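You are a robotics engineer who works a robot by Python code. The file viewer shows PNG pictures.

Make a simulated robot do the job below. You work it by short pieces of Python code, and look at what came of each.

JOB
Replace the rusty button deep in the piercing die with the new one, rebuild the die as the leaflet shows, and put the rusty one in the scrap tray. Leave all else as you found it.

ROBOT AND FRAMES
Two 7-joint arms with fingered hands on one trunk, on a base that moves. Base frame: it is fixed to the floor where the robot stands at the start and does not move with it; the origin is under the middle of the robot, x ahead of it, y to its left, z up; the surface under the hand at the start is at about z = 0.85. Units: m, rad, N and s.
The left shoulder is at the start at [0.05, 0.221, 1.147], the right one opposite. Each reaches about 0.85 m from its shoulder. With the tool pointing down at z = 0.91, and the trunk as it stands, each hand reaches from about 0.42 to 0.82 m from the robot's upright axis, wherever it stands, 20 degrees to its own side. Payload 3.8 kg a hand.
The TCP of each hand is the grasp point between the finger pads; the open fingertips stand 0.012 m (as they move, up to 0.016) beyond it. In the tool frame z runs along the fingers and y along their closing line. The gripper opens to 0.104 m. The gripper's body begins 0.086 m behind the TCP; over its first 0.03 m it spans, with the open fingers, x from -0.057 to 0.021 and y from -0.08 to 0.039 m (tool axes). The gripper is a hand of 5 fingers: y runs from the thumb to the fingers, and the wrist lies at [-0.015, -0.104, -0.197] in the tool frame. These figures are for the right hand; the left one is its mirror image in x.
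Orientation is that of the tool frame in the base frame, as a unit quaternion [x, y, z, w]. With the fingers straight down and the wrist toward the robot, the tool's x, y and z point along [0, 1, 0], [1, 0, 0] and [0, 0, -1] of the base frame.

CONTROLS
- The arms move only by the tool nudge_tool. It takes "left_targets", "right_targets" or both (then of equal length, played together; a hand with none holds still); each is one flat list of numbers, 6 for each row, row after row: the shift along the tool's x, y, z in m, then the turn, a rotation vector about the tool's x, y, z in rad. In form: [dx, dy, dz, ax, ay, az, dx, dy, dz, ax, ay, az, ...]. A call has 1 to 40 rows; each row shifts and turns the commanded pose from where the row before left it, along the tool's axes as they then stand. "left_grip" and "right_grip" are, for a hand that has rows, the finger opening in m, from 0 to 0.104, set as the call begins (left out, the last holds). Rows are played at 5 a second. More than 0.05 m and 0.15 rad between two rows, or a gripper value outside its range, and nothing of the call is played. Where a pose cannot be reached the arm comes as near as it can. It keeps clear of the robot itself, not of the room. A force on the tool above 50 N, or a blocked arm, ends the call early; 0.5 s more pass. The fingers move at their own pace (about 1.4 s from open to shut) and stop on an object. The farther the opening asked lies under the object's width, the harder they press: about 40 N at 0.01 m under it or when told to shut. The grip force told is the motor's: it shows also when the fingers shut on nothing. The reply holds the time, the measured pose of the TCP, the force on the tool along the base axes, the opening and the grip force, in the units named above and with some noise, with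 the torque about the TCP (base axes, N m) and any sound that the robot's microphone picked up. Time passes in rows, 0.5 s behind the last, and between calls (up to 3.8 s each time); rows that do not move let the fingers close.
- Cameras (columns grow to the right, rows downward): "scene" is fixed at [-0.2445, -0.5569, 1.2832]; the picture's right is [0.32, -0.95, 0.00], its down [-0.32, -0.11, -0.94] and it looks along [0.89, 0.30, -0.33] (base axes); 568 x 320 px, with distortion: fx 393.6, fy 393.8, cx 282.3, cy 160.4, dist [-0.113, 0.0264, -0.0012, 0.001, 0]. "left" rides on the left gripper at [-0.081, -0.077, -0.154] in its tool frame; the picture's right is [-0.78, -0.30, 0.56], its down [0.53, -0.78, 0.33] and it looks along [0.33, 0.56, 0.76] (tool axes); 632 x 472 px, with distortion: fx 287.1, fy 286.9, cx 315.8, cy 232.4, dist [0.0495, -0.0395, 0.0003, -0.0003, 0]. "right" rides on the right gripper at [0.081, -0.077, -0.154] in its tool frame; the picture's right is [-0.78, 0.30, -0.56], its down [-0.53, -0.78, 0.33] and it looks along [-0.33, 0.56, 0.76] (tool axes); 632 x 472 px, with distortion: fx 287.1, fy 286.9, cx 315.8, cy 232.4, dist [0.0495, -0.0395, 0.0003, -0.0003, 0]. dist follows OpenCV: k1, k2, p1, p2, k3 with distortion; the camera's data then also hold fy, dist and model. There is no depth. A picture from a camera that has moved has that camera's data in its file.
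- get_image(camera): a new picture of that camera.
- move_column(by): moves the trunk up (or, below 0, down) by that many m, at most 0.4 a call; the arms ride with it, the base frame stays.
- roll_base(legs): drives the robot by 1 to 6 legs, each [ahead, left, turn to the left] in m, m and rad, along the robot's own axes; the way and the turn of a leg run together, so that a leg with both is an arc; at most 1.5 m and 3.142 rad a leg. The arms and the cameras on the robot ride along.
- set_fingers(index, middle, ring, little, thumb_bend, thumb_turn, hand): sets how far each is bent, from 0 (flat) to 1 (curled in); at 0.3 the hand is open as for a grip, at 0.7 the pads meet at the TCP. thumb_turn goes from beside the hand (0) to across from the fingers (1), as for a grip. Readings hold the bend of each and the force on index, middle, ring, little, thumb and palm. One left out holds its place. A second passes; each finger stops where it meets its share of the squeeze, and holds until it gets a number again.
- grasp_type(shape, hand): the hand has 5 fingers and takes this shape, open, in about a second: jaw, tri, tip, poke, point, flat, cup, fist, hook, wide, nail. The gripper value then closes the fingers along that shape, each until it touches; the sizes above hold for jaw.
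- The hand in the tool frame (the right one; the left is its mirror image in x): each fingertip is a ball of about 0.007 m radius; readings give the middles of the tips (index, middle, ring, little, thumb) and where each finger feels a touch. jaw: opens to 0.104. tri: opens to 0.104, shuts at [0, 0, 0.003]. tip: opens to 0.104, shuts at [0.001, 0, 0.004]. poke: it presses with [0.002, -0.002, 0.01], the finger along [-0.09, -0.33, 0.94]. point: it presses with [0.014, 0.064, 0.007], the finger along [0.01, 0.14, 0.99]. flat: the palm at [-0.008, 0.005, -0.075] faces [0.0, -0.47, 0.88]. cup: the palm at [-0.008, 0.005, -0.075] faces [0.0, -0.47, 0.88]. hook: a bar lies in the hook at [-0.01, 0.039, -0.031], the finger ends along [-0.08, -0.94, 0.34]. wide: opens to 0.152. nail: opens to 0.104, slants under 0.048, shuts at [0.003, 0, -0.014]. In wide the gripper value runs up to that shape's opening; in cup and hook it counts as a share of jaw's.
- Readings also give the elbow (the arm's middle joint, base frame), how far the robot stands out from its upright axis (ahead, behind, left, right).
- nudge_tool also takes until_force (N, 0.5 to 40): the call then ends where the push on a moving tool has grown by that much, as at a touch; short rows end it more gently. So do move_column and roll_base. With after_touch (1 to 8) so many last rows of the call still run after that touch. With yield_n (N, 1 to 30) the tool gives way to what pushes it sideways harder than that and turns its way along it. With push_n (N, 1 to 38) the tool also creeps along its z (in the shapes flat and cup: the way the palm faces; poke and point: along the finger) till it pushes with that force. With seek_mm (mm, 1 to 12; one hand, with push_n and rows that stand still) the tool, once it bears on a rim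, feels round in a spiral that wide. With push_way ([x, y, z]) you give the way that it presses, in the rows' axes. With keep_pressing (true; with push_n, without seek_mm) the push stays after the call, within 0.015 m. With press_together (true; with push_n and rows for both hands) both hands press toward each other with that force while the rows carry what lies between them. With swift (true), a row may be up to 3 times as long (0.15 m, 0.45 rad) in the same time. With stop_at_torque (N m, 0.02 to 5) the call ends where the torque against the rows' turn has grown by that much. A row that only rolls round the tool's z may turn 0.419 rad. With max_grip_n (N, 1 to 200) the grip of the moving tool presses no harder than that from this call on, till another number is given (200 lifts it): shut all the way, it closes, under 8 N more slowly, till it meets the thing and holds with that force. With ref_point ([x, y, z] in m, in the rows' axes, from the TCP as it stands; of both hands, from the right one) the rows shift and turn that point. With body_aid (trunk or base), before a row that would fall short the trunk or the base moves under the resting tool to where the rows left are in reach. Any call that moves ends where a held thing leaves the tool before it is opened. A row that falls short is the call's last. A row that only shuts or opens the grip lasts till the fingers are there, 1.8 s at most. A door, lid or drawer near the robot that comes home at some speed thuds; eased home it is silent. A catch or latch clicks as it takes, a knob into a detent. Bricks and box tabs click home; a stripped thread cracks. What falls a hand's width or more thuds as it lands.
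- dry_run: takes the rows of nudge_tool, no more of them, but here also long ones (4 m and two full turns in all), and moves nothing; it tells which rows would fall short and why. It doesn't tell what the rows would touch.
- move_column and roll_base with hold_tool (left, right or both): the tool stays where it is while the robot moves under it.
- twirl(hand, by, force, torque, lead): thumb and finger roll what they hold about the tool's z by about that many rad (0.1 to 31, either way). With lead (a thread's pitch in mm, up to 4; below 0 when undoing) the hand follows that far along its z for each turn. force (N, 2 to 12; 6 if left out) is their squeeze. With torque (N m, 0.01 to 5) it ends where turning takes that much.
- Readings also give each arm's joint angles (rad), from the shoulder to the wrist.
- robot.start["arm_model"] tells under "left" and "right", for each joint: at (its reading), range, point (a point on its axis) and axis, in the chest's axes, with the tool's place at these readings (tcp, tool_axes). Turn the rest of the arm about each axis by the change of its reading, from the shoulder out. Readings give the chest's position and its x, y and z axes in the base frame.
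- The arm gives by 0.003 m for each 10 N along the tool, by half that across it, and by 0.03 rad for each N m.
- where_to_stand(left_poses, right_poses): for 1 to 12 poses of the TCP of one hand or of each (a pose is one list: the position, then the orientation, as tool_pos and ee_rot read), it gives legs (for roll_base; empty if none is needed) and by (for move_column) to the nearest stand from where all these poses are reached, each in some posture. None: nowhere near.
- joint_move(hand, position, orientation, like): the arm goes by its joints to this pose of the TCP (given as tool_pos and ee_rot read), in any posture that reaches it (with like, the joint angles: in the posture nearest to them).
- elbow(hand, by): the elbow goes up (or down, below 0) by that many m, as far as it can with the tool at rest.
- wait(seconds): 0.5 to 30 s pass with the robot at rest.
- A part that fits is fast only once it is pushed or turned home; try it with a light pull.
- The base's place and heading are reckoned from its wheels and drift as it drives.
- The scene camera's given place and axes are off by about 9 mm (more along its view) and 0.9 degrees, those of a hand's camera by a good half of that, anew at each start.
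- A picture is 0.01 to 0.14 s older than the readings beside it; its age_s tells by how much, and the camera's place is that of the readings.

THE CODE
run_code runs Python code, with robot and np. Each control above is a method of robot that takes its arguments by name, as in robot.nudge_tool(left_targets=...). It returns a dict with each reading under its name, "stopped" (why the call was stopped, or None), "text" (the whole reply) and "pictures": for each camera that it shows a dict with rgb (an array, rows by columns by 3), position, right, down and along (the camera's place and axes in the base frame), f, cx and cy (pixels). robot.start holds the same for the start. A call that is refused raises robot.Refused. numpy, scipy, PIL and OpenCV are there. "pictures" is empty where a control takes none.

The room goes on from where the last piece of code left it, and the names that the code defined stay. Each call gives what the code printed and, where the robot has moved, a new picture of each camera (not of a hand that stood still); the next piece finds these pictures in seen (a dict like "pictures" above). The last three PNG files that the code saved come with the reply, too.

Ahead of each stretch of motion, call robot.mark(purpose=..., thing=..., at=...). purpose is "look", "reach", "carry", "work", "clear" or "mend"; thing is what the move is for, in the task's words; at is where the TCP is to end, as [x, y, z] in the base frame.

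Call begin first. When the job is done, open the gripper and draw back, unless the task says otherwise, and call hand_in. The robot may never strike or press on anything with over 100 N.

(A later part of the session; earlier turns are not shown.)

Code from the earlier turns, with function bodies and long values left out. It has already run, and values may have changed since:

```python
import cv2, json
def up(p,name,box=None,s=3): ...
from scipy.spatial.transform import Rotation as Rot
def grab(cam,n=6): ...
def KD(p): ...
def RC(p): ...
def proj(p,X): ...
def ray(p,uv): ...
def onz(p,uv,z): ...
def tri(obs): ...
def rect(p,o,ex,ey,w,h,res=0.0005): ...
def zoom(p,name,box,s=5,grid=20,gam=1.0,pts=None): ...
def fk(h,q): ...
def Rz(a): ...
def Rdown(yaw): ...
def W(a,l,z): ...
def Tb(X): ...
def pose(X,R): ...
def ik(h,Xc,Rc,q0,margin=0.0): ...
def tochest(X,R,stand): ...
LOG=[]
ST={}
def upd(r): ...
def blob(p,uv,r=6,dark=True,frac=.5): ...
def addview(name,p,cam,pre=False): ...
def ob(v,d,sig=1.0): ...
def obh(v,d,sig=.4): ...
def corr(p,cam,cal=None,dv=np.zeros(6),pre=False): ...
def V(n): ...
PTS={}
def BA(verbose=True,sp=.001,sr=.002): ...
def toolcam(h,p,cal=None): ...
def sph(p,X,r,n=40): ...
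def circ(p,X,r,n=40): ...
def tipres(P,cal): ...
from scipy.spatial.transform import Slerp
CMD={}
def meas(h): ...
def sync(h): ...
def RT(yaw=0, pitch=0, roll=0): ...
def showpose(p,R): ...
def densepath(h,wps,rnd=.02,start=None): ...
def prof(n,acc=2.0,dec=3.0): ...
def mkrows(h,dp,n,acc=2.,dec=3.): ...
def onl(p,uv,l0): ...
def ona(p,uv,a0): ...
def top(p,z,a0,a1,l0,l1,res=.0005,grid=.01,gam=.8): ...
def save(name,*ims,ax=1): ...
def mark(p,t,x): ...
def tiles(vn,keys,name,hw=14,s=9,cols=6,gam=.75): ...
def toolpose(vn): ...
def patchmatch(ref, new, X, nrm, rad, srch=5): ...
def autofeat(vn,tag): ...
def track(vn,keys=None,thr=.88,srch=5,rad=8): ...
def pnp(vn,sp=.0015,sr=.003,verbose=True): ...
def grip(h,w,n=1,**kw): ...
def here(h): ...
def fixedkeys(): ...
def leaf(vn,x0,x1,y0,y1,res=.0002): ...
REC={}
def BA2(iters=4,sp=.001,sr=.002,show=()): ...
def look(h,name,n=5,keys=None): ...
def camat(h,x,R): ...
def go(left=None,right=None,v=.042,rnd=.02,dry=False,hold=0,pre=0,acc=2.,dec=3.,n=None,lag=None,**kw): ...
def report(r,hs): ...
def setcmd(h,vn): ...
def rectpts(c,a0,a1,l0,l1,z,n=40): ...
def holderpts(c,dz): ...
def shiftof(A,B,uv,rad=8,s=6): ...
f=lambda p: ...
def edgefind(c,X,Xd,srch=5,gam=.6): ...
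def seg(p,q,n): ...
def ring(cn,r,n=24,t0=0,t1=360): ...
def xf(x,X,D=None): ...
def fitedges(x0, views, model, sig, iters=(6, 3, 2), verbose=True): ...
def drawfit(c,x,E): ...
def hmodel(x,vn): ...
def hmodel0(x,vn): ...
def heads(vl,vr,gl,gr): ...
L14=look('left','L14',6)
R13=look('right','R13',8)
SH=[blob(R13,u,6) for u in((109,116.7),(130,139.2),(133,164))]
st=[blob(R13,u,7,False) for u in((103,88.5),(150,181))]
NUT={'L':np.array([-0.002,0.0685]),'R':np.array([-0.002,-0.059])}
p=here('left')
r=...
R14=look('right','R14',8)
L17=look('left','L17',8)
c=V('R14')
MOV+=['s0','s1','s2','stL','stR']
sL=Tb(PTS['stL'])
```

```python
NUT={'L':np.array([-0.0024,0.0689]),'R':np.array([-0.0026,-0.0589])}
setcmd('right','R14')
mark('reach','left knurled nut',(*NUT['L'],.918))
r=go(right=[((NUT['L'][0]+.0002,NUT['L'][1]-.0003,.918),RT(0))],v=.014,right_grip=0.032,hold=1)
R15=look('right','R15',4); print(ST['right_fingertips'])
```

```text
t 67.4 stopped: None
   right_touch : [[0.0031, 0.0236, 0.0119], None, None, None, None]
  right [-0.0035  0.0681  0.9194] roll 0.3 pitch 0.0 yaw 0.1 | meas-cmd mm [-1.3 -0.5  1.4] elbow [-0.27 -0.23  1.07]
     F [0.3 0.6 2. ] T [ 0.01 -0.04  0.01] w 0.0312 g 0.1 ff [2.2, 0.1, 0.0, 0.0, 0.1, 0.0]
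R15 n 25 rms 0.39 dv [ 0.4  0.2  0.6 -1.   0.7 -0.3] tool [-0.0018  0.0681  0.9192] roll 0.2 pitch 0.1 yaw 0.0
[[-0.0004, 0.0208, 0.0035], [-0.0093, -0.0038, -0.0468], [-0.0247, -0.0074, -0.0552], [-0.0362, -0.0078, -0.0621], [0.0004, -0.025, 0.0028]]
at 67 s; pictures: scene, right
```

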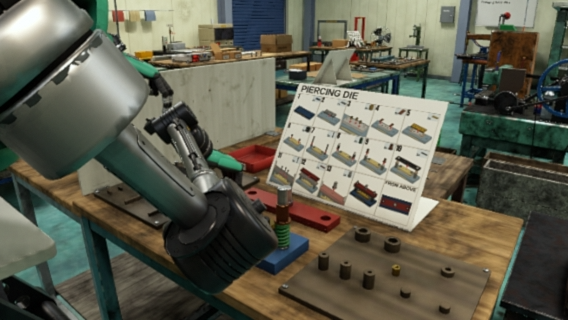

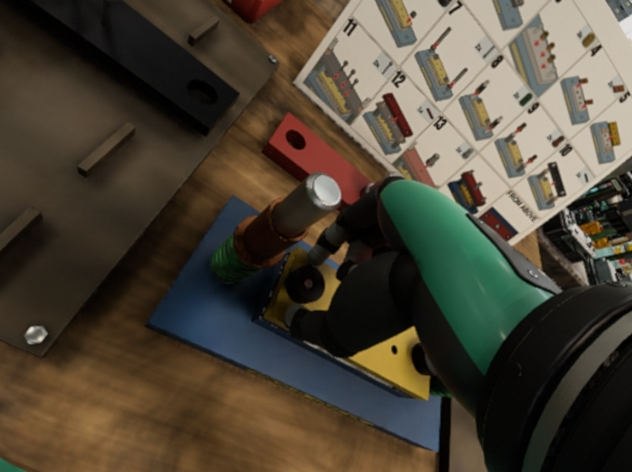

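```python
mark('work','left knurled nut',(*NUT['L'],.922))
p=here('right')
r=go(right=[((p[0],p[1],p[2]+.002),None)],n=1)
r=upd(robot.twirl(hand='right',by=-6.3,force=9,lead=-1.5)); report(r,['right']); print(ST['right_fingertips'])
R16=look('right','R16',6); L18=look('left','L18',6)
f=lambda p,b,s:cv2.resize((255*(p['rgb'][b[1]:b[3],b[0]:b[2]]/255.)**.5).astype(np.uint8),None,fx=s,fy=s,interpolation=cv2.INTER_CUBIC)
zoom(R16,'r.png',(260,235,350,335),9,gam=.5,grid=10,pts=np.vstack([circ(V('R16'),W(*NUT['L'],z),.0118,30) for z in(.9055,.919)]))
zoom(L18,'l.png',(460,90,550,170),9,gam=.5,grid=10,pts=np.vstack([circ(V('L18'),W(*NUT['L'],z),.0118,30) for z in(.9055,.919)]))
```

```text
t 68.1 stopped: None
  right [-0.0044  0.0664  0.92  ] roll 0.2 pitch -0.0 yaw 0.1 | meas-cmd mm [-2.2 -2.2  0. ] elbow [-0.27 -0.23  1.07]
     F [0.4 0.8 0.6] T [ 0.01 -0.02  0.03] w 0.0337 g 0.0 ff [0.0, 0.0, 0.1, 0.0, 0.1, 0.1]
t 127.7 stopped: the grip shut on nothing
   right_mean force : [ 0.04  0.07 -0.08]
   fingers rolled : -2.007
   strokes : 3
  right [-0.0024  0.0623  0.9592] roll -0.5 pitch 6.8 yaw 156.0 | meas-cmd mm [-0.2 -6.3 39.2] elbow [-0.18 -0.11  1.22]
     F [ 0.3 -0.3  0.6] T [0.02 0.01 0.01] w 0.046 g 8.9 ff [0.1, 0.0, 0.0, 0.1, 0.1, 0.0]
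[[-0.0002, 0.0363, 0.0075], [-0.0088, -0.0013, -0.0579], [-0.0254, -0.0045, -0.065], [-0.0366, -0.0063, -0.0696], [0.0012, 0.0075, -0.0007]]
R16 n 3 rms 0.38 dv [-1.   0.7 -0.7 -0.3 -0.1  0.3] tool [-0.0026  0.0627  0.9593] roll -0.4 pitch 6.8 yaw 155.9
L18 n 20 rms 0.45 dv [-1.1  0.6  0.8  0.7 -0.5  0.4] tool [-0.0003  0.3015  1.086 ] roll 0.3 pitch 0.2 yaw -34.9
at 128 s; pictures: scene, right, r.png, l.png
```

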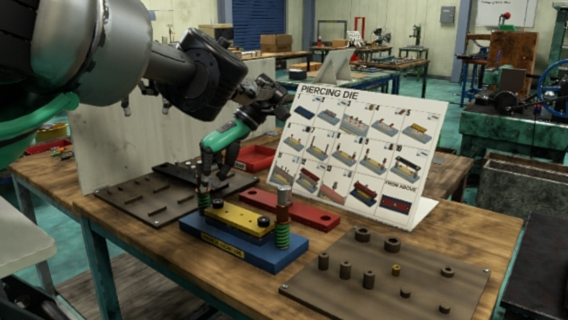

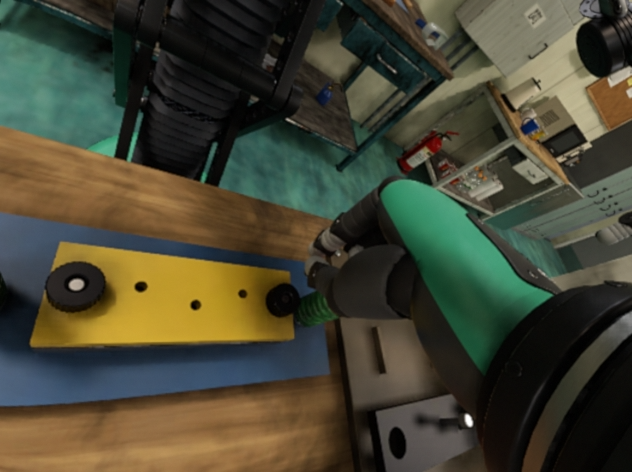

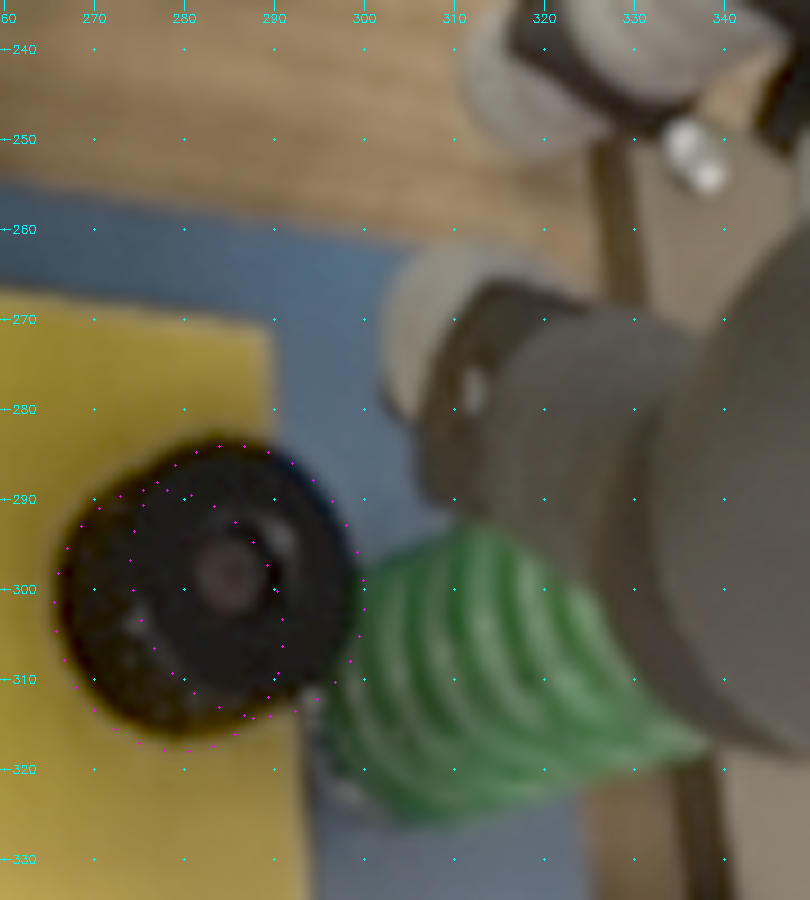

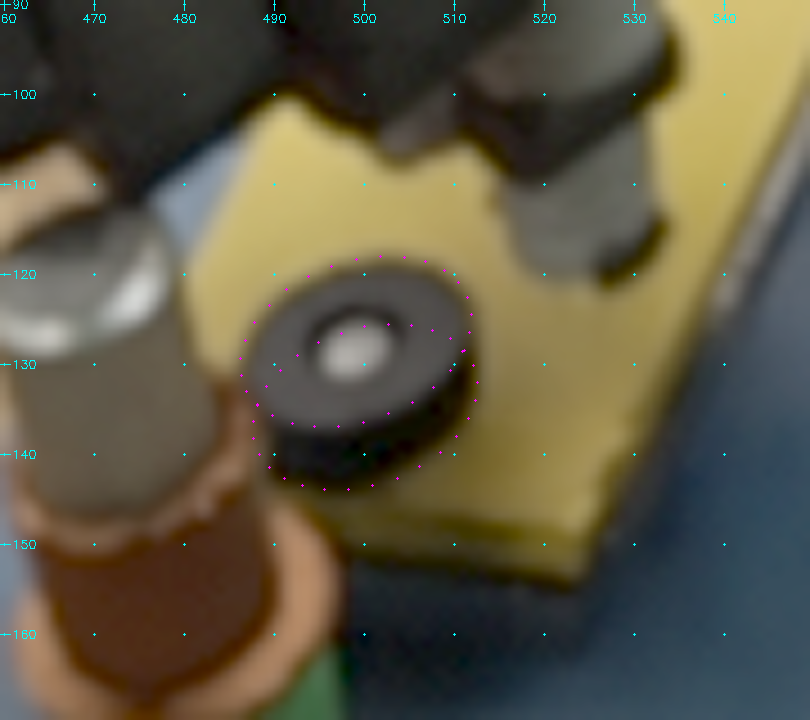

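```python
for k,v in LOG[-1].items():
    if not k.startswith('left'): print(k,v)
S5=grab('scene',8)
zoom(S5,'s.png',(150,90,350,290),7,gam=.6)
zoom(L18,'l.png',(380,0,632,230),5,gam=.6,pts=np.vstack([circ(V('L18'),PTS['pilL'],.008,30)]))
save('r.png',f(R16,(0,120,632,472),2.4))
```

```text
stopped the grip shut on nothing
text time_s: 127.7
left_tool_pos: [0.4998, 0.0511, 1.0872]
left_ee_rot: [0.948, 0.319, 0.002, 0.0]
left_force: [0.7, 0.4, -0.1]
left_mean force: [-0.14, 0.06, -0.08]
left_wrist_torque: [0.0, 0.0, 0.01]
left_width: 0.0709
left_gripper_force: 0.1
left_shape: tri
left_bend: [0.43, 0.42, 0.95, 0.96, 0.43, 0.99]
left_finger forces: [0.1, 0.0, 0.0, 0.0, 0.0, 0.0]
left_fingertips: [[-0.0077, 0.0419, 0.0042], [0.009, 0.0438, 0.0038], [0.0253, -0.0063, -0.0561], [0.0367, -0.0087, -0.0614], [0.0002, -0.0437, 0.0029]]
left_joint angles: [0.525, 1.216, -0.433, 2.007, 1.349, -1.14, -0.042]
left_elbow: [0.2201, 0.371, 1.22]
right_tool_pos: [0.4249, -0.176, 0.9592]
right_ee_rot: [-0.407, 0.912, 0.056, -0.02]
right_force: [0.2, -0.4, 0.6]
right_mean force: [0.06, 0.05, -0.08]
right_wrist_torque: [0.02, 0.0, 0.01]
right_width: 0.046
right_gripper_force: 8.9
right_shape: tip
right_bend: [0.43, 1.0, 1.0, 1.0, 0.73, 1.0]
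right_finger forces: [0.1, 0.0, 0.0, 0.1, 0.1, 0.0]
right_fingertips: [[-0.0002, 0.0363, 0.0075], [-0.0088, -0.0013, -0.0579], [-0.0254, -0.0045, -0.065], [-0.0366, -0.0063, -0.0696], [0.0012, 0.0075, -0.0007]]
right_joint angles: [1.223, -0.197, -1.093, 0.323, 1.555, -1.861, -2.199]
right_elbow: [0.2049, -0.2837, 1.2176]
trunk travel left (down, up): [-0.375, 0.081]
robot x, y, heading: [-0.017, -0.0634, -0.316]
stands out: [0.636, 0.351, 0.567, 0.333]
chest position: [-0.0421, -0.0577, 1.3053]
chest axes: [[0.9513, -0.3077, -0.0185], [0.3078, 0.9515, -0.0001], [0.0176, -0.0056, 0.9998]]
fingers rolled: -2.007
strokes: 3
stopped: the grip shut on nothing
time_s 127.7
right_tool_pos [0.4249, -0.176, 0.9592]
right_ee_rot [-0.407, 0.912, 0.056, -0.02]
right_force [0.2, -0.4, 0.6]
right_mean force [0.06, 0.05, -0.08]
right_wrist_torque [0.02, 0.0, 0.01]
right_width 0.046
right_gripper_force 8.9
right_shape tip
right_bend [0.43, 1.0, 1.0, 1.0, 0.73, 1.0]
right_finger forces [0.1, 0.0, 0.0, 0.1, 0.1, 0.0]
right_fingertips [[-0.0002, 0.0363, 0.0075], [-0.0088, -0.0013, -0.0579], [-0.0254, -0.0045, -0.065], [-0.0366, -0.0063, -0.0696], [0.0012, 0.0075, -0.0007]]
right_joint angles [1.223, -0.197, -1.093, 0.323, 1.555, -1.861, -2.199]
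right_elbow [0.2049, -0.2837, 1.2176]
trunk travel left (down, up) [-0.375, 0.081]
robot x, y, heading [-0.017, -0.0634, -0.316]
stands out [0.636, 0.351, 0.567, 0.333]
chest position [-0.0421, -0.0577, 1.3053]
chest axes [[0.9513, -0.3077, -0.0185], [0.3078, 0.9515, -0.0001], [0.0176, -0.0056, 0.9998]]
fingers rolled -2.007
strokes 3
at 128 s; pictures: s.png, l.png, r.png
```

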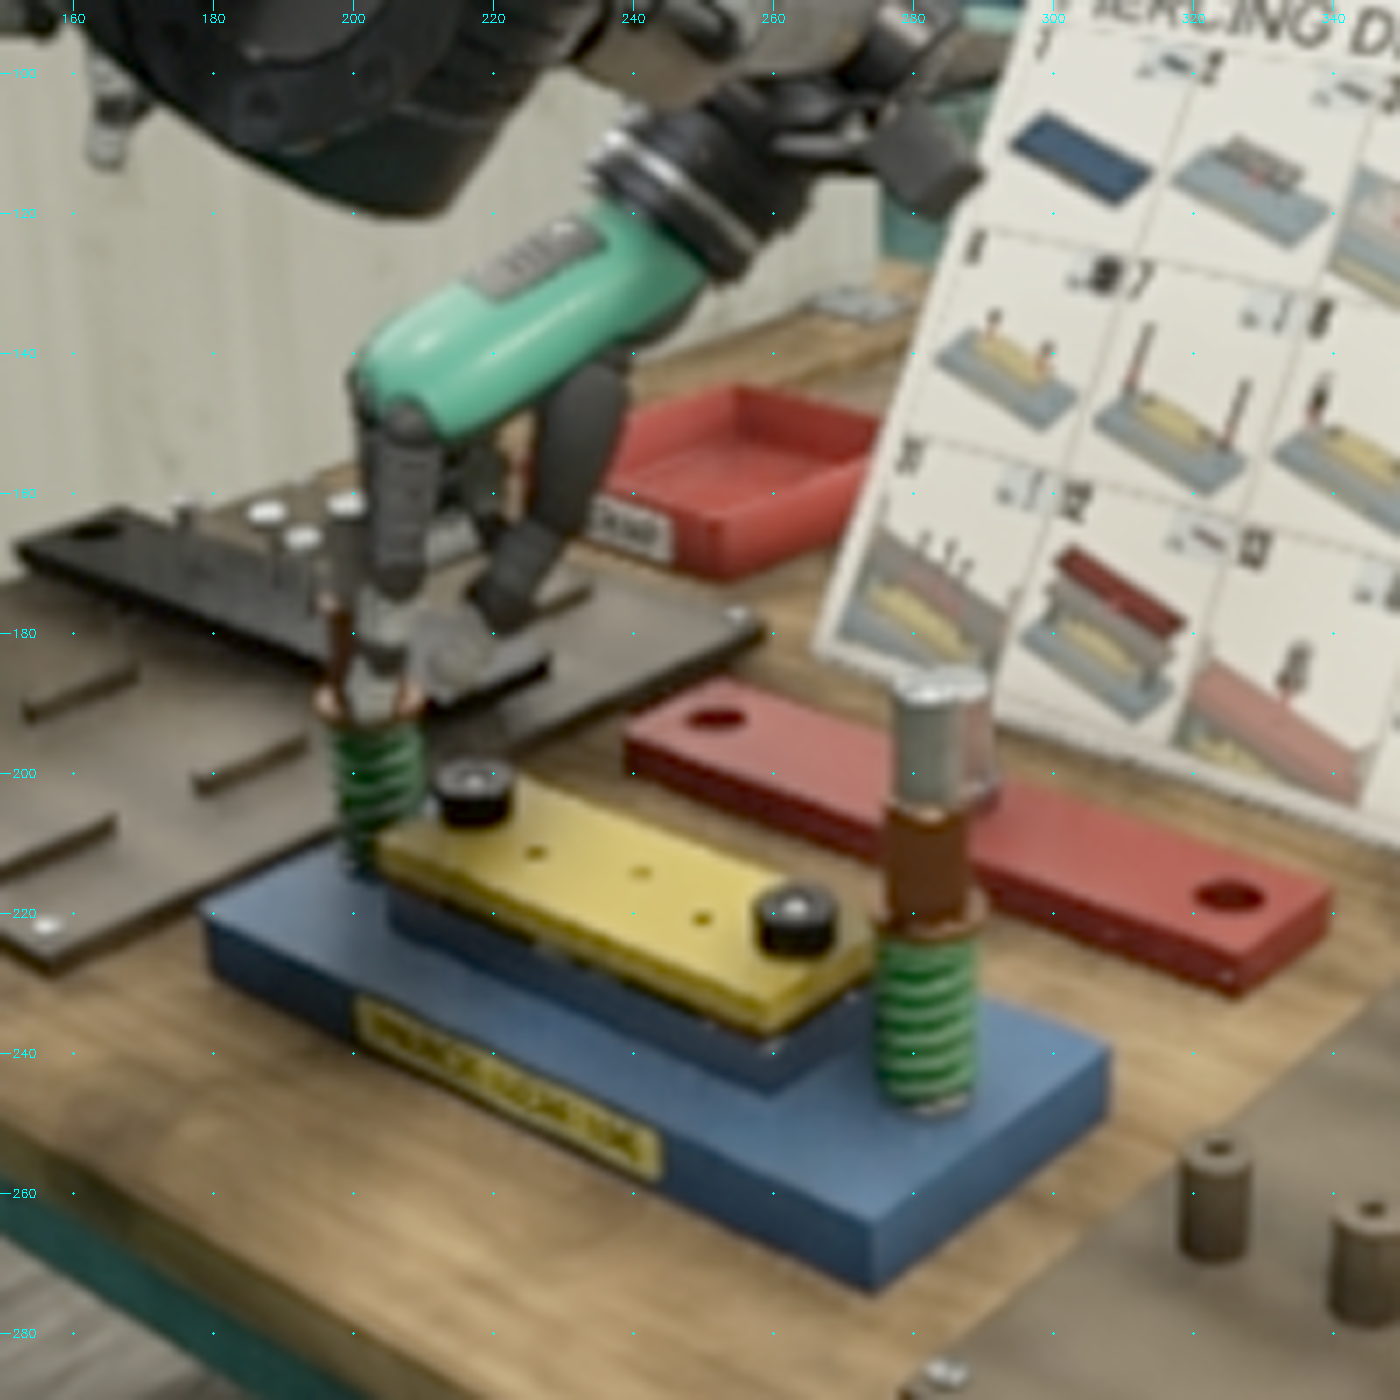

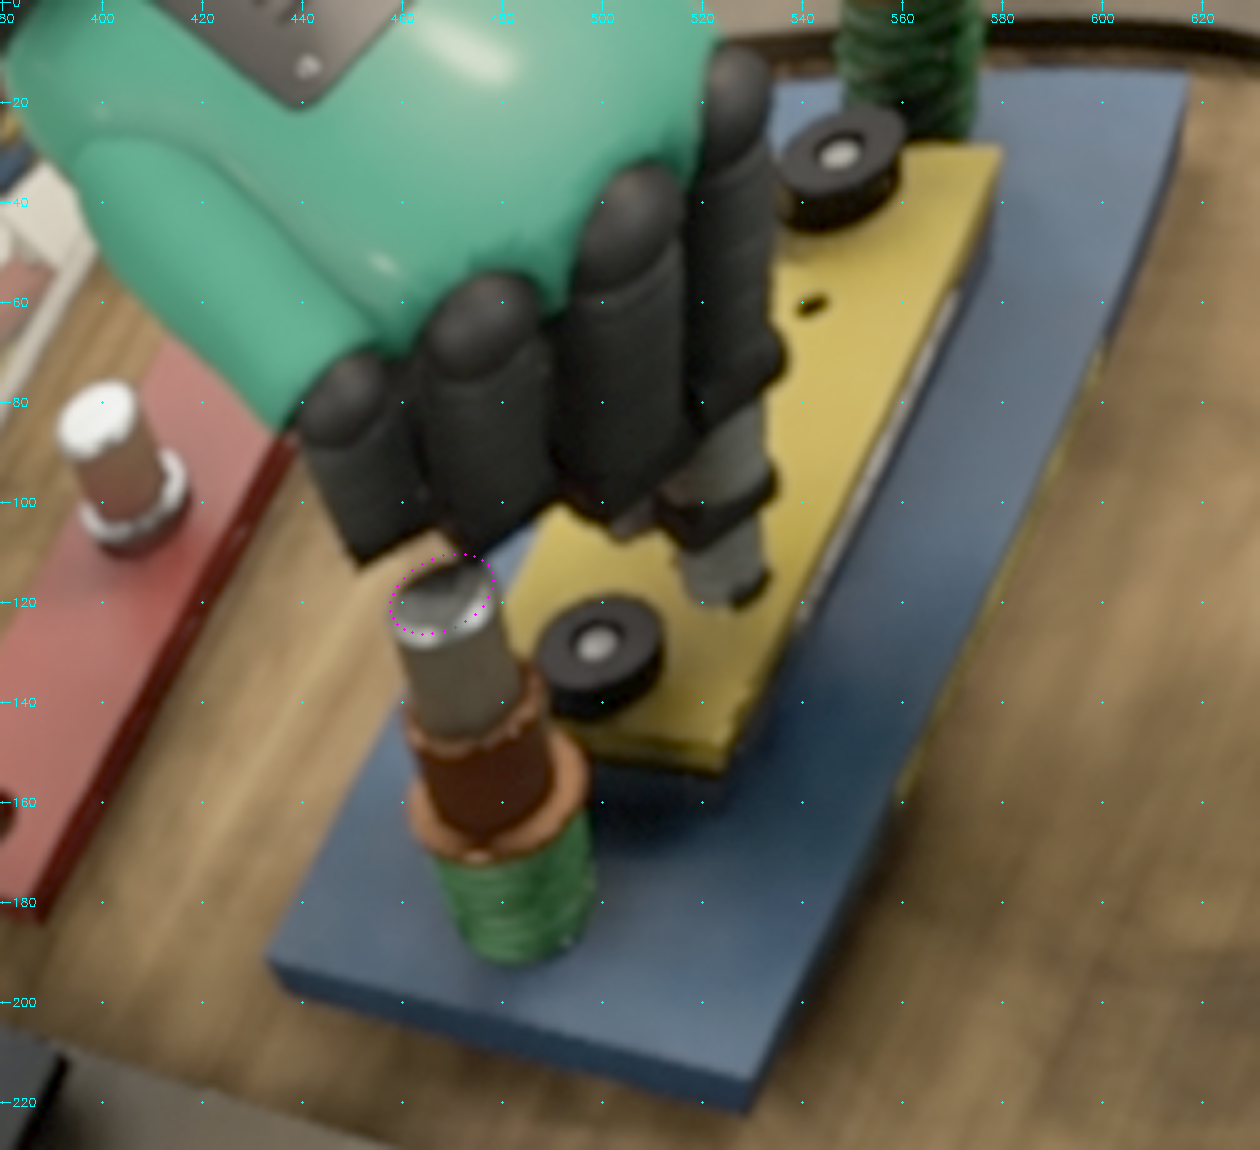

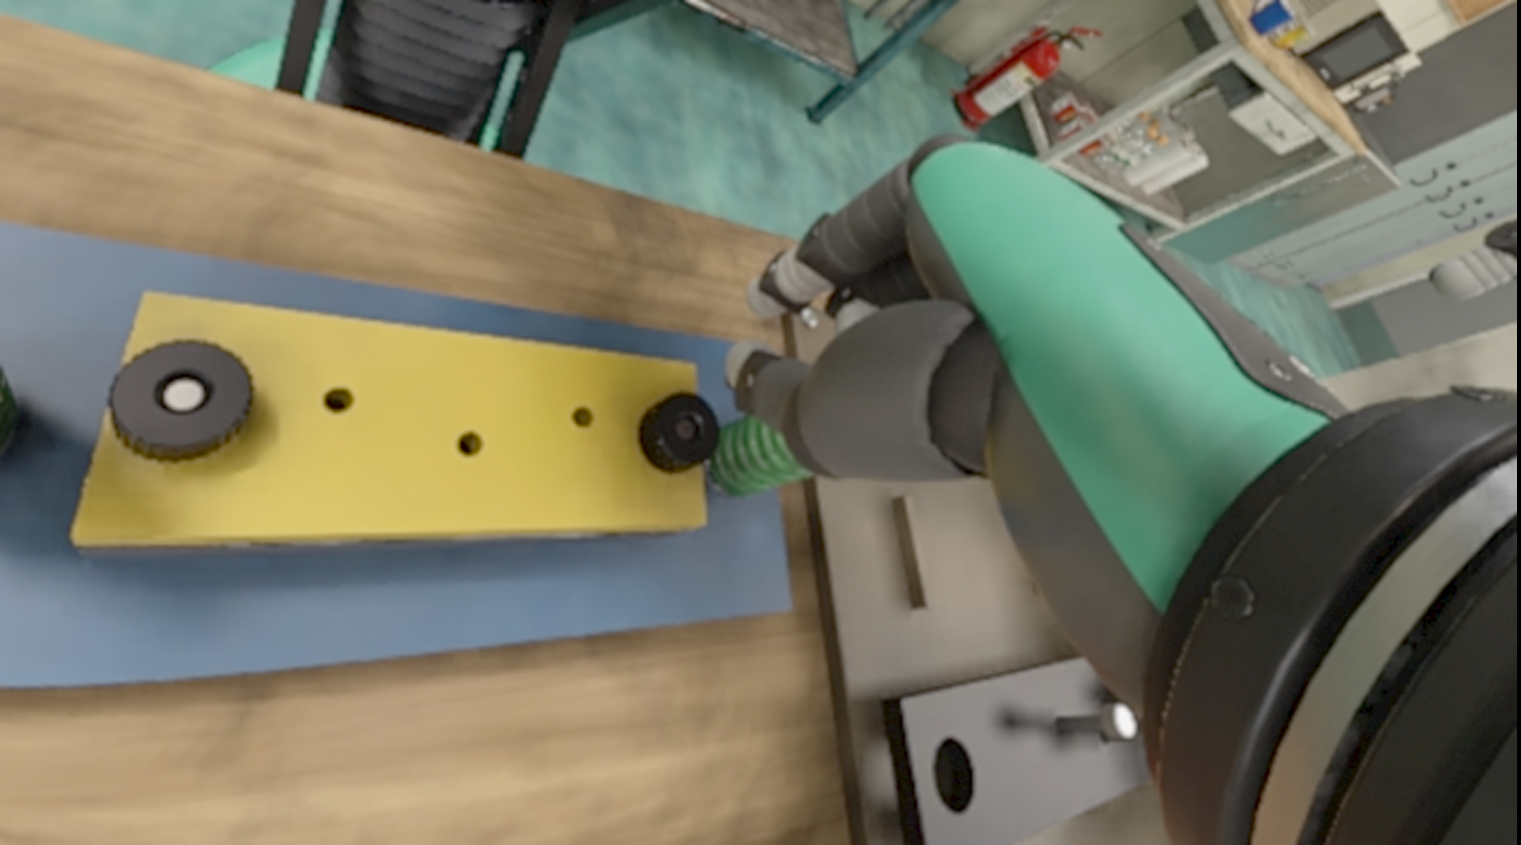

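```python
def cmdpose(h):
    r=robot.dry_run(**{h+'_targets':[0.]*6}); k=[k for k in r if k.startswith(h+' fingertips')]
    if k: B=np.array(r[k[0]])
    else:
        B=np.array(json.loads([l for l in r['text'].split('\n') if l.startswith(h+' fingertips')][0].split(': ')[1]))
    A=np.array(ST[h+'_fingertips']); R,e=Rot.align_vectors(B-B.mean(0),A-A.mean(0)); R=R.as_matrix()
    print(r['text'].split('\n')[0],'| cmd',showpose(B.mean(0)-R@A.mean(0),R),e); return B.mean(0)-R@A.mean(0),R
pc=cmdpose('right'); cmdpose('left'); print(showpose(*CMD['left']))
CMD['right']=pc
p=here('right')
go(right=[((p[0],p[1],1.02),None),((p[0],p[1],1.03),RT(80)),((p[0],p[1],1.03),RT(-30)),((p[0],p[1],.96),None)],dry=True)
```

```text
every row is in reach | cmd [-0.003   0.0584  0.9607] roll 3.2 pitch 1.7 yaw 149.4 0.010138268360410953
every row is in reach | cmd [-0.0011  0.3019  1.0867] roll 0.7 pitch 0.6 yaw -34.9 0.0015986224955919096
[-0.    0.3   1.09] roll 0.0 pitch -0.0 yaw -35.0
{'right': 31} every row is in reach
right fingertips at the last pose, as now bent (base frame): [[0.443, -0.19, 0.948], [0.417, -0.187, 1.015], [0.404, -0.197, 1.021], [0.396, -0.206, 1.026], [0.434, -0.182, 0.961]]
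at 128 s; pictures: scene
```

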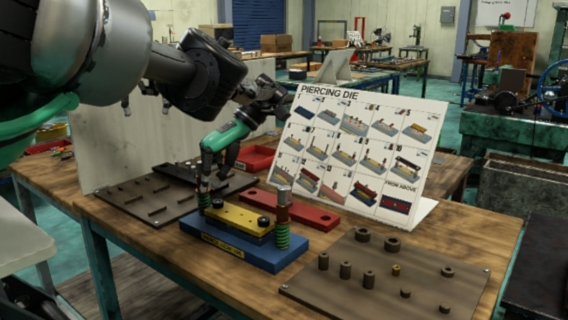

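```python
def drytips(h,row):
    r=robot.dry_run(**{h+'_targets':[float(x) for x in row]}); l=[l for l in r['text'].split('\n') if l.startswith(h+' fingertips')]
    return (np.array(json.loads(l[0].split(': ')[1])) if l else None),r['text']
def cmdpose(h,verbose=True):
    B0,_=drytips(h,[0]*6); ax=[]
    for j in range(3):
        B,t=drytips(h,np.eye(6)[j]*(-1.0)); 
        if B is None: print(t); return
        ax.append(-(B-B0).mean(0))
    U,_,Vt=np.linalg.svd(np.array(ax).T); R=U@Vt
    Bs=[drytips(h,[0,0,0,*(np.eye(3)[j]*np.pi)])[0] for j in range(3)]
    P=((B0+Bs[0]+Bs[1]+Bs[2])/4).mean(0)
    if verbose: print(h,'cmd',showpose(P,R),'| meas',showpose(*meas(h)),np.linalg.norm(ax,axis=1))
    return P,R
pc=cmdpose('right'); pl=cmdpose('left')
```

```text
right cmd [-0.0045  0.0629  0.9591] roll -0.9 pitch 6.9 yaw 155.9 | meas [-0.0024  0.0623  0.9592] roll -0.5 pitch 6.8 yaw 156.0 [1.0004 1.     1.0002]
left cmd [-0.0008  0.302   1.0865] roll 0.3 pitch 0.1 yaw -34.9 | meas [-0.0009  0.3014  1.0872] roll 0.2 pitch 0.1 yaw -34.9 [0.9998 0.9998 1.    ]
at 128 s; pictures: scene
```

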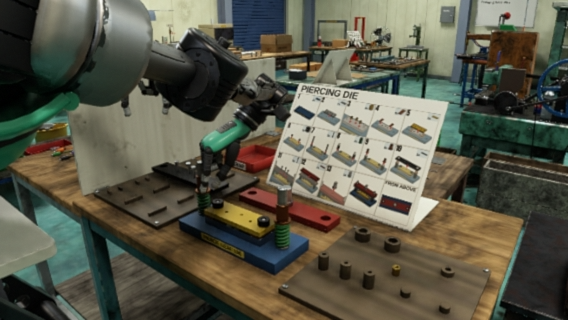

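```python
CMD['right']=pc; CMD['left']=pl
PC=np.array([0,0,.0035])
def pinchpose(nut,z,yaw,lean):
    R=RT(yaw,0,lean); return (Tb(W(nut[0],nut[1],z)-R@PC),R)
def dryway(h,wps,step=.12):
    dp=densepath(h,wps,0); n=int(min(40,max(2,np.ceil(dp[0][-1]/.03)))); rows,_=mkrows(h,dp,n,.1,.1)
    r=robot.dry_run(**{h+'_targets':[float(x) for x in rows.ravel()]}); return n,'\n'.join(l for l in r['text'].split('\n') if 'fingertips' not in l)
for lean,y0 in((0,-38),(20,-50),(20,-40),(10,-45)):
    print(lean,y0,dryway('right',[((-.002,.03,.975),RT(140)),((-.002,.02,.975),RT(20)),pinchpose(NUT['L'],.95,y0,lean),pinchpose(NUT['L'],.917,y0,lean)]))
for lean,y0 in((0,38),(-20,50),(-20,40),(-10,45)):
    print(lean,y0,dryway('left',[((-.002,.0,1.05),RT(-10)),pinchpose(NUT['R'],.95,-y0,lean),pinchpose(NUT['R'],.917,-y0,lean),pinchpose(NUT['R'],.917,y0,lean)]))
```

```text
0 -38 (39, 'every row is in reach')
20 -50 (40, 'every row is in reach')
20 -40 (40, 'every row is in reach')
10 -45 (40, 'every row is in reach')
0 38 (32, 'left hand would fall short: row 10 (row 10: the arm would meet the other arm; short by 0.004 m and 0.0 rad; another posture of the arm reaches the last pose; with body_aid the robot looks for a place from which the rows are in reach)')
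-20 50 (40, 'left hand would fall short: row 10, 20, 21, 40 (row 10: the arm would meet the other arm; short by 0.004 m and 0.0 rad; another posture of the arm reaches the last pose; with body_aid the robot looks for a place from which the rows are in reach)')
-20 40 (34, 'left hand would fall short: row 10, 18, 19 (row 10: the arm would meet the other arm; short by 0.006 m and 0.017 rad; another posture of the arm reaches the last pose; with body_aid the robot looks for a place from which the rows are in reach)')
-10 45 (36, 'left hand would fall short: row 10 (row 10: the arm would meet the other arm; short by 0.006 m and 0.017 rad; another posture of the arm reaches the last pose; with body_aid the robot looks for a place from which the rows are in reach)')
at 128 s; pictures: scene
```

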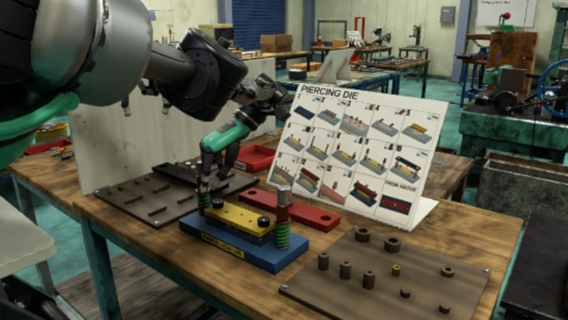

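```python
def densepath(h,wps,rnd=.02,start=None):
    p0,R0=start or CMD[h]; Ps=[p0];Rs=[R0]
    for w in wps:
        Ps.append(W(*w[0])); Rs.append(w[1] if len(w)>1 and w[1] is not None else Rs[-1])
    L=[max(np.linalg.norm(Ps[i+1]-Ps[i]),np.linalg.norm(Rot.from_matrix(Rs[i].T@Rs[i+1]).as_rotvec())/3,1e-6) for i in range(len(Ps)-1)]
    s=np.r_[0,np.cumsum(L)]; N=max(int(s[-1]/.0005),20); t=np.linspace(0,s[-1],N)
    X=np.c_[[np.interp(t,s,np.array(Ps)[:,k]) for k in range(3)]].T
    RR=Slerp(s,Rot.from_matrix(Rs))(np.clip(t,0,s[-1])); rv=(Rot.from_matrix(R0).inv()*RR).as_rotvec()
    for i in range(1,N):
        if np.linalg.norm(rv[i]-rv[i-1])>2: rv[i]*=1-2*np.pi/np.linalg.norm(rv[i])
    if len(Ps)>2 and rnd>0:
        Y=np.c_[X,rv]; k=min(int(rnd/(t[1]-t[0])),N-2)
        if k>1:
            pad=np.vstack([2*Y[0]-Y[k:0:-1],Y,2*Y[-1]-Y[-2:-k-2:-1]]); w=np.hanning(2*k+1); w/=w.sum()
            Y=np.c_[[np.convolve(pad[:,j],w,'valid') for j in range(6)]].T; X=Y[:,:3]; rv=Y[:,3:]
    return t,X,rv,R0
mark('mend','left knurled nut',(*NUT['L'],.95))
wp=[((-.003,.035,.975),RT(152,3)),((-.002,.02,.975),RT(70)),((-.002,.03,.97),RT(-15)),((NUT['L'][0],NUT['L'][1]-.001,.95),RT(-38))]
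go(right=wp,v=.045,dry=True)
r=go(right=wp,v=.045,right_grip=0.036,max_grip_n=20)
R17=look('right','R17',5); L19=look('left','L19',5); print(ST['right_fingertips'])
zoom(L19,'l.png',(380,0,632,230),5,gam=.6)
```

```text
{'right': 28} every row is in reach
right fingertips at the last pose, as now bent (base frame): [[0.442, -0.191, 0.941], [0.418, -0.174, 1.007], [0.403, -0.18, 1.014], [0.393, -0.186, 1.019], [0.435, -0.179, 0.953]]
t 134.4 stopped: None
  right [-0.0026  0.0678  0.9501] roll -0.1 pitch -0.0 yaw -38.0 | meas-cmd mm [-0.2 -0.1  0.1] elbow [-0.25 -0.16  1.09]
     F [ 0.4 -0.3 -0.1] T [ 0.    0.   -0.01] w 0.0368 g 0.0 ff [0.1, 0.0, 0.0, 0.0, 0.0, 0.0]
R17 n 18 rms 0.38 dv [-0.1  1.  -1.2  1.9 -0.7  1.7] tool [-0.0031  0.0698  0.9498] roll 0.1 pitch 0.1 yaw -38.1
L19 n 22 rms 0.35 dv [-1.7  0.3  0.5  0.1  0.7  0.2] tool [-0.0004  0.3015  1.0865] roll 0.3 pitch 0.1 yaw -34.9
[[-0.0001, 0.0264, 0.0047], [-0.0079, -0.0038, -0.0478], [-0.0251, -0.0079, -0.0562], [-0.0354, -0.0087, -0.0619], [-0.0003, -0.0255, 0.0022]]
at 134 s; pictures: scene, right, l.png
```

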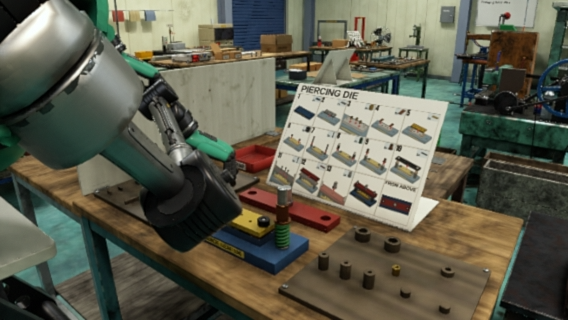

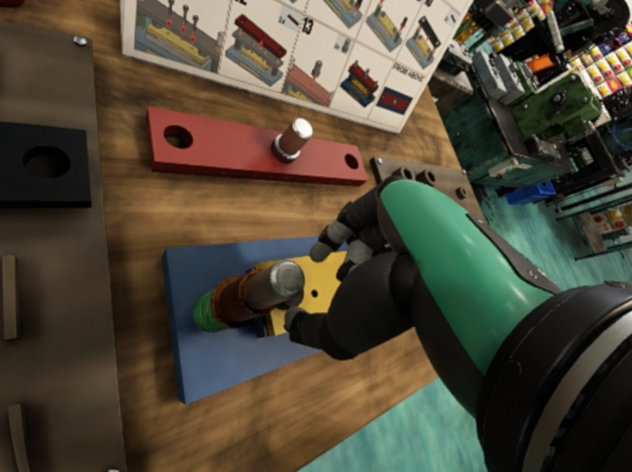

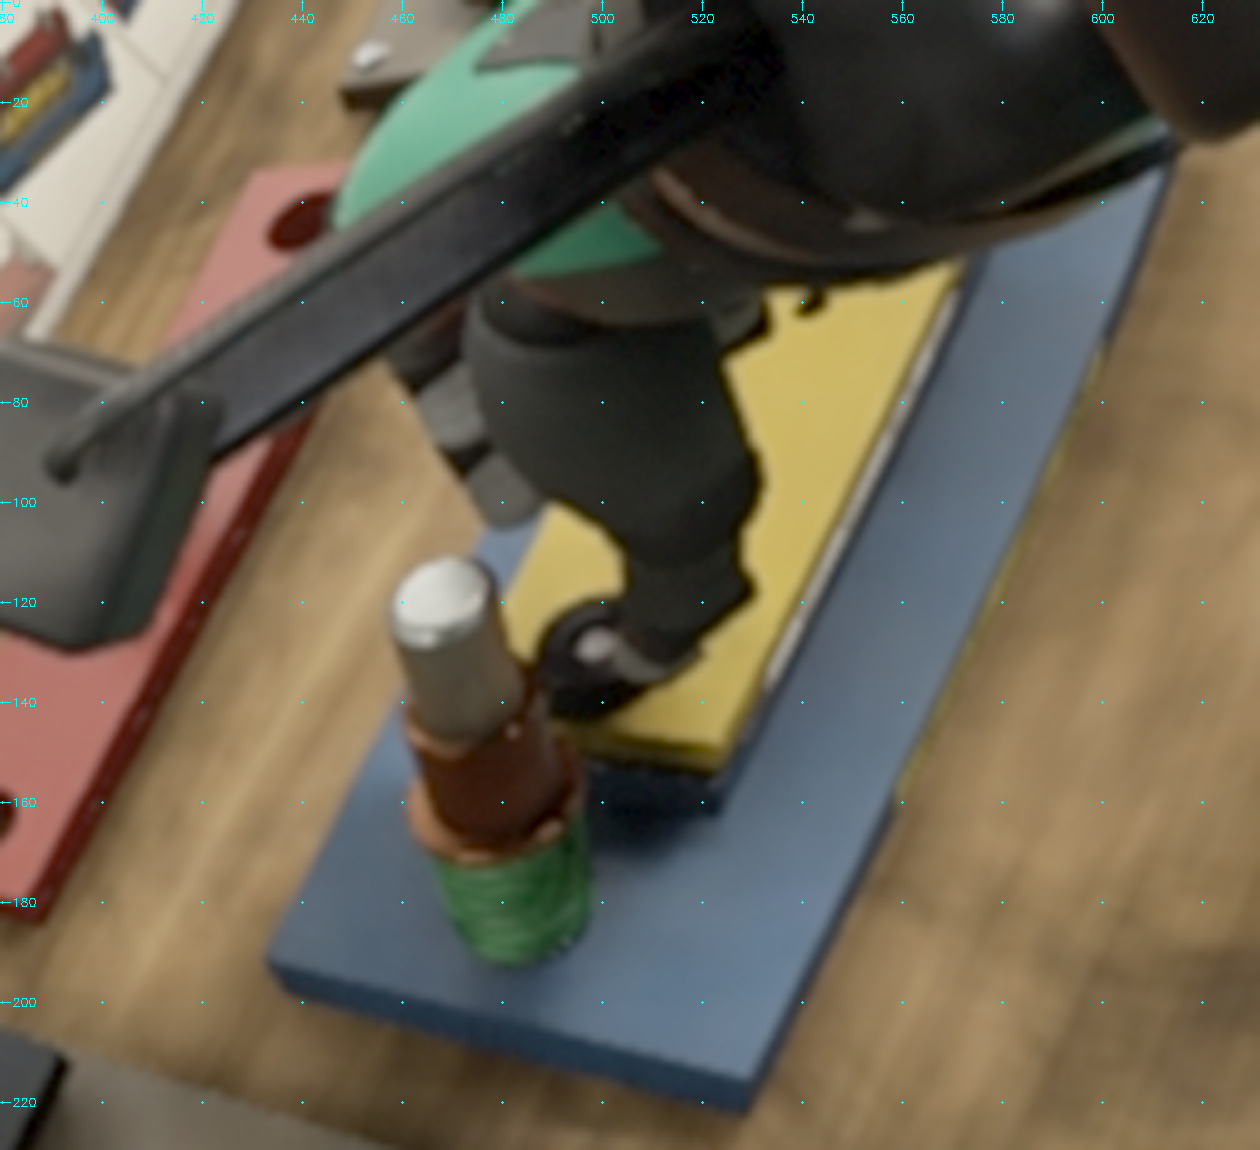

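```python
mark('reach','left knurled nut',(*NUT['L'],.9205))
r=go(right=[((-0.0022,0.0674,.9205),RT(-38))],v=.006,until_force=4,acc=1,dec=2,right_grip=0.033)
if not r['stopped']:
    mark('work','left knurled nut',(*NUT['L'],.9205))
    r=grip('right',0.0,n=3,max_grip_n=20)
R18=look('right','R18',4)
```

```text
t 136.2 stopped: None
   right_touch : [[0.0032, 0.025, 0.0125], None, None, None, None]
  right [-0.0014  0.0677  0.9203] roll -0.2 pitch 0.2 yaw -38.0 | meas-cmd mm [ 0.8  0.3 -0.2] elbow [-0.26 -0.16  1.08]
     F [-0.2 -0.5  1.3] T [ 0.   -0.01 -0.03] w 0.0347 g 0.1 ff [0.6, 0.1, 0.0, 0.0, 0.0, 0.0]
t 138.5 stopped: None
   right_mean force : [0.67 0.14 0.15]
   right_touch : [[0.0034, 0.0079, 0.0037], None, None, None, [0.0013, -0.0124, 0.0018]]
  right [-0.0006  0.0695  0.9193] roll -0.0 pitch 0.1 yaw -38.0 | meas-cmd mm [ 1.6  2.1 -1.2] elbow [-0.26 -0.16  1.08]
     F [3.9 2.6 0. ] T [ 0.02 -0.03  0.03] w 0.0171 g 14.8 ff [13.9, 0.1, 0.0, 0.0, 10.8, 0.0]
     tips [[0.0064, 0.012, 0.0039], [-0.0091, -0.0038, -0.0568], [-0.0253, -0.0061, -0.0642], [-0.0362, -0.0067, -0.0696], [0.0021, -0.0183, 0.0025]]
R18 n 15 rms 0.44 dv [ 0.9 -0.1 -0.8 -0.6  0.6 -2.4] tool [-0.0011  0.0705  0.9206] roll -0.1 pitch -0.0 yaw -38.0
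at 138 s; pictures: scene, right
```

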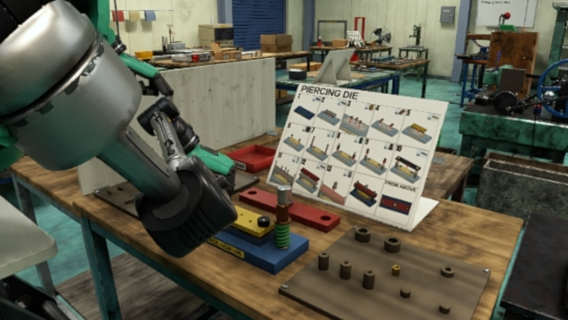

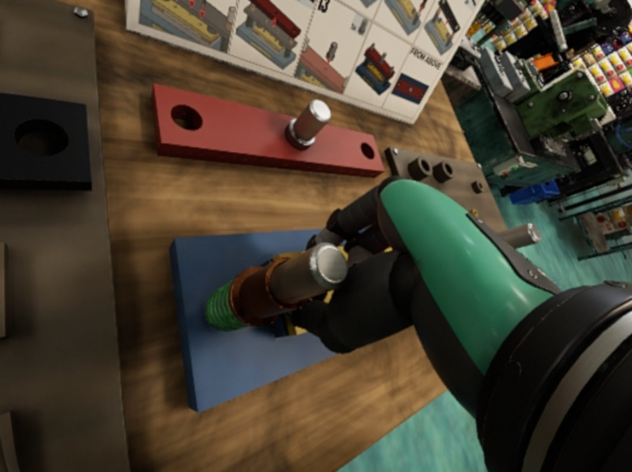

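```python
mark('mend','left knurled nut',(*NUT['L'],.9215))
r=go(right=[((-0.0027,0.0670,.940),RT(-38))],v=.014,pre=2,right_grip=0.036)
r=upd(robot.grasp_type(shape='tri',hand='right'))
r=go(right=[((-0.0027,0.0670,.9212),RT(-38))],v=.006,pre=3,right_grip=0.034,hold=1)
print(ST['right_fingertips']); R19=look('right','R19',4)
```

```text
t 140.9 stopped: None
  right [-0.0023  0.0686  0.94  ] roll -0.0 pitch 0.1 yaw -38.0 | meas-cmd mm [0.4 1.6 0. ] elbow [-0.26 -0.16  1.08]
     F [-1.1  1.7  0.2] T [-0.02  0.05 -0.04] w 0.0344 g 0.1 ff [0.0, 0.0, 0.0, 0.1, 0.0, 0.1]
t 145.2 stopped: None
  right [-0.0023  0.0686  0.9188] roll -0.2 pitch 0.2 yaw -38.0 | meas-cmd mm [ 0.4  1.6 -2.4] elbow [-0.26 -0.16  1.08]
     F [-1.   0.5  0.3] T [-0.02 -0.01 -0.02] w 0.0338 g 0.1 ff [0.1, 0.0, 0.0, 0.1, 0.0, 0.0]
[[0.0091, 0.024, 0.0042], [-0.009, 0.0243, 0.0045], [-0.026, -0.0067, -0.0549], [-0.0361, -0.008, -0.0608], [-0.0001, -0.0248, 0.0026]]
R19 n 13 rms 0.44 dv [-0.1  0.1 -2.  -1.7  1.9 -0.7] tool [-0.0021  0.0695  0.921 ] roll -0.2 pitch 0.0 yaw -38.1
at 145 s; pictures: scene, right
```

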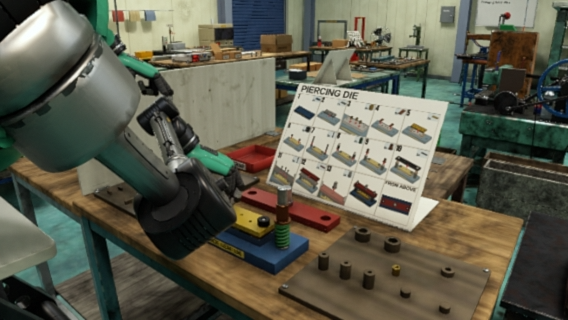

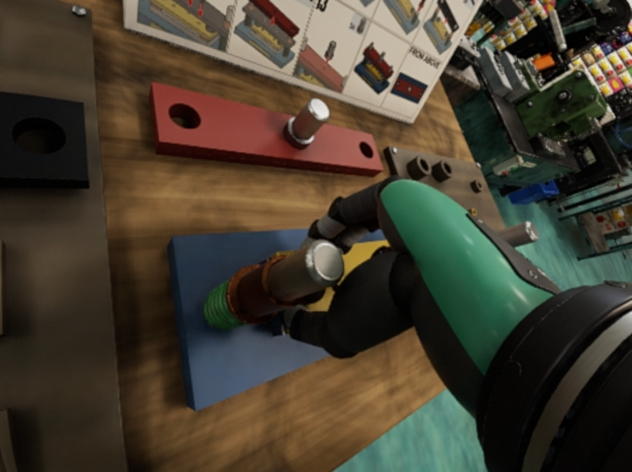

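```python
mark('work','left knurled nut',(*NUT['L'],.9212))
r=grip('right',0.0,n=3,max_grip_n=22)
p=here('right')
r=go(right=[(p,RT(-10))],n=5,acc=1,dec=1,stop_at_torque=.5,until_force=10,hold=2)
print(ST['right_fingertips'])
L20=look('left','L20',5)
```

```text
t 146.9 stopped: None
   right_mean force : [-0.    0.04  0.15]
   right_touch : [[0.0063, 0.0097, 0.0037], [-0.0071, 0.0082, 0.0028], None, None, [0.0006, -0.0137, 0.0012]]
  right [-0.0022  0.0687  0.9188] roll -0.2 pitch 0.2 yaw -38.0 | meas-cmd mm [ 0.5  1.7 -2.4] elbow [-0.26 -0.16  1.08]
     F [0.3 0.9 0.4] T [-0.01  0.01  0.01] w 0.0159 g 15.8 ff [7.0, 5.4, 0.1, 0.1, 12.4, 0.0]
     tips [[0.0088, 0.0131, 0.0043], [-0.01, 0.0125, 0.0029], [-0.025, -0.0072, -0.0603], [-0.0361, -0.0074, -0.0657], [-0.0012, -0.0174, 0.0017]]
t 148.7 stopped: None
   right_mean force : [-0.47  0.41 -0.1 ]
   right_touch : [[0.0072, 0.0089, 0.0035], [-0.005, 0.0084, 0.0053], None, None, [0.0022, -0.0125, 0.0021]]
  right [-0.0022  0.0683  0.9191] roll -0.2 pitch 0.0 yaw -9.9 | meas-cmd mm [ 0.5  1.3 -2.1] elbow [-0.26 -0.22  1.07]
     F [ 0.3  0.2 -0.3] T [-0.05  0.   -0.06] w 0.0158 g 15.5 ff [8.1, 7.8, 0.1, 0.0, 12.9, 0.0]
[[0.0074, 0.0139, 0.0033], [-0.0088, 0.0127, 0.0034], [-0.0242, -0.0038, -0.0665], [-0.0367, -0.0059, -0.0699], [0.0017, -0.0176, 0.0019]]
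L20 n 22 rms 0.34 dv [-1.1 -0.   0.8  1.3  0.3 -0.8] tool [0.0002 0.3013 1.0869] roll 0.3 pitch 0.1 yaw -34.9
at 149 s; pictures: scene, right
```

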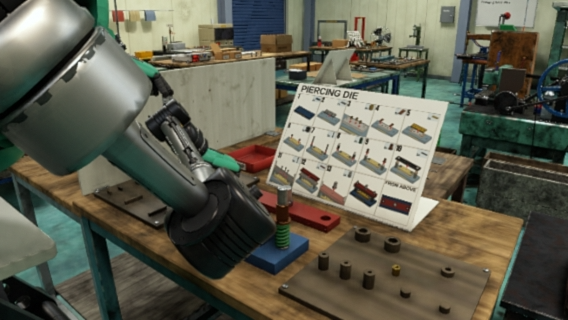

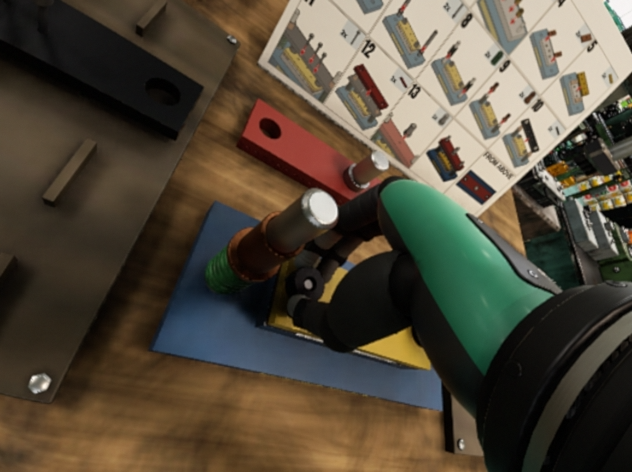

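```python
p=here('right')
r=go(right=[(p+[0,0,.0003],RT(35))],n=6,acc=1,dec=2,stop_at_torque=.4,until_force=5,hold=2)
print(ST['right_fingertips'])
R20=look('right','R20',5); L21=look('left','L21',5)
zoom(L21,'l.png',(400,0,632,200),6,gam=.6)
```

```text
t 150.5 stopped: None
   right_mean force : [-2.04  1.72 -0.17]
   right_touch : [[0.0064, 0.0105, 0.0041], [-0.0058, 0.0086, 0.005], None, None, [0.0011, -0.0117, 0.0027]]
  right [-0.0027  0.0688  0.9198] roll 0.0 pitch -0.0 yaw 35.1 | meas-cmd mm [ 0.   1.8 -1.7] elbow [-0.25 -0.28  1.1 ]
     F [-2.2  1.9  0.5] T [ 0.03 -0.06 -0.01] w 0.0143 g 22.0 ff [9.7, 9.8, 0.0, 0.0, 18.3, 0.0]
[[0.0093, 0.0129, 0.0042], [-0.0088, 0.0127, 0.0034], [-0.0242, -0.0038, -0.0665], [-0.0367, -0.0059, -0.0699], [-0.0007, -0.0169, 0.0018]]
R20 n 13 rms 0.24 dv [ 0.4  0.5 -0.2 -0.1 -0.2  1.4] tool [-0.0026  0.069   0.9201] roll 0.1 pitch 0.0 yaw 35.0
L21 n 24 rms 0.43 dv [-1.1  0.1  0.5  1.5  0.2 -0.7] tool [-0.0003  0.3016  1.0869] roll 0.3 pitch 0.1 yaw -34.9
at 151 s; pictures: scene, right, l.png
```

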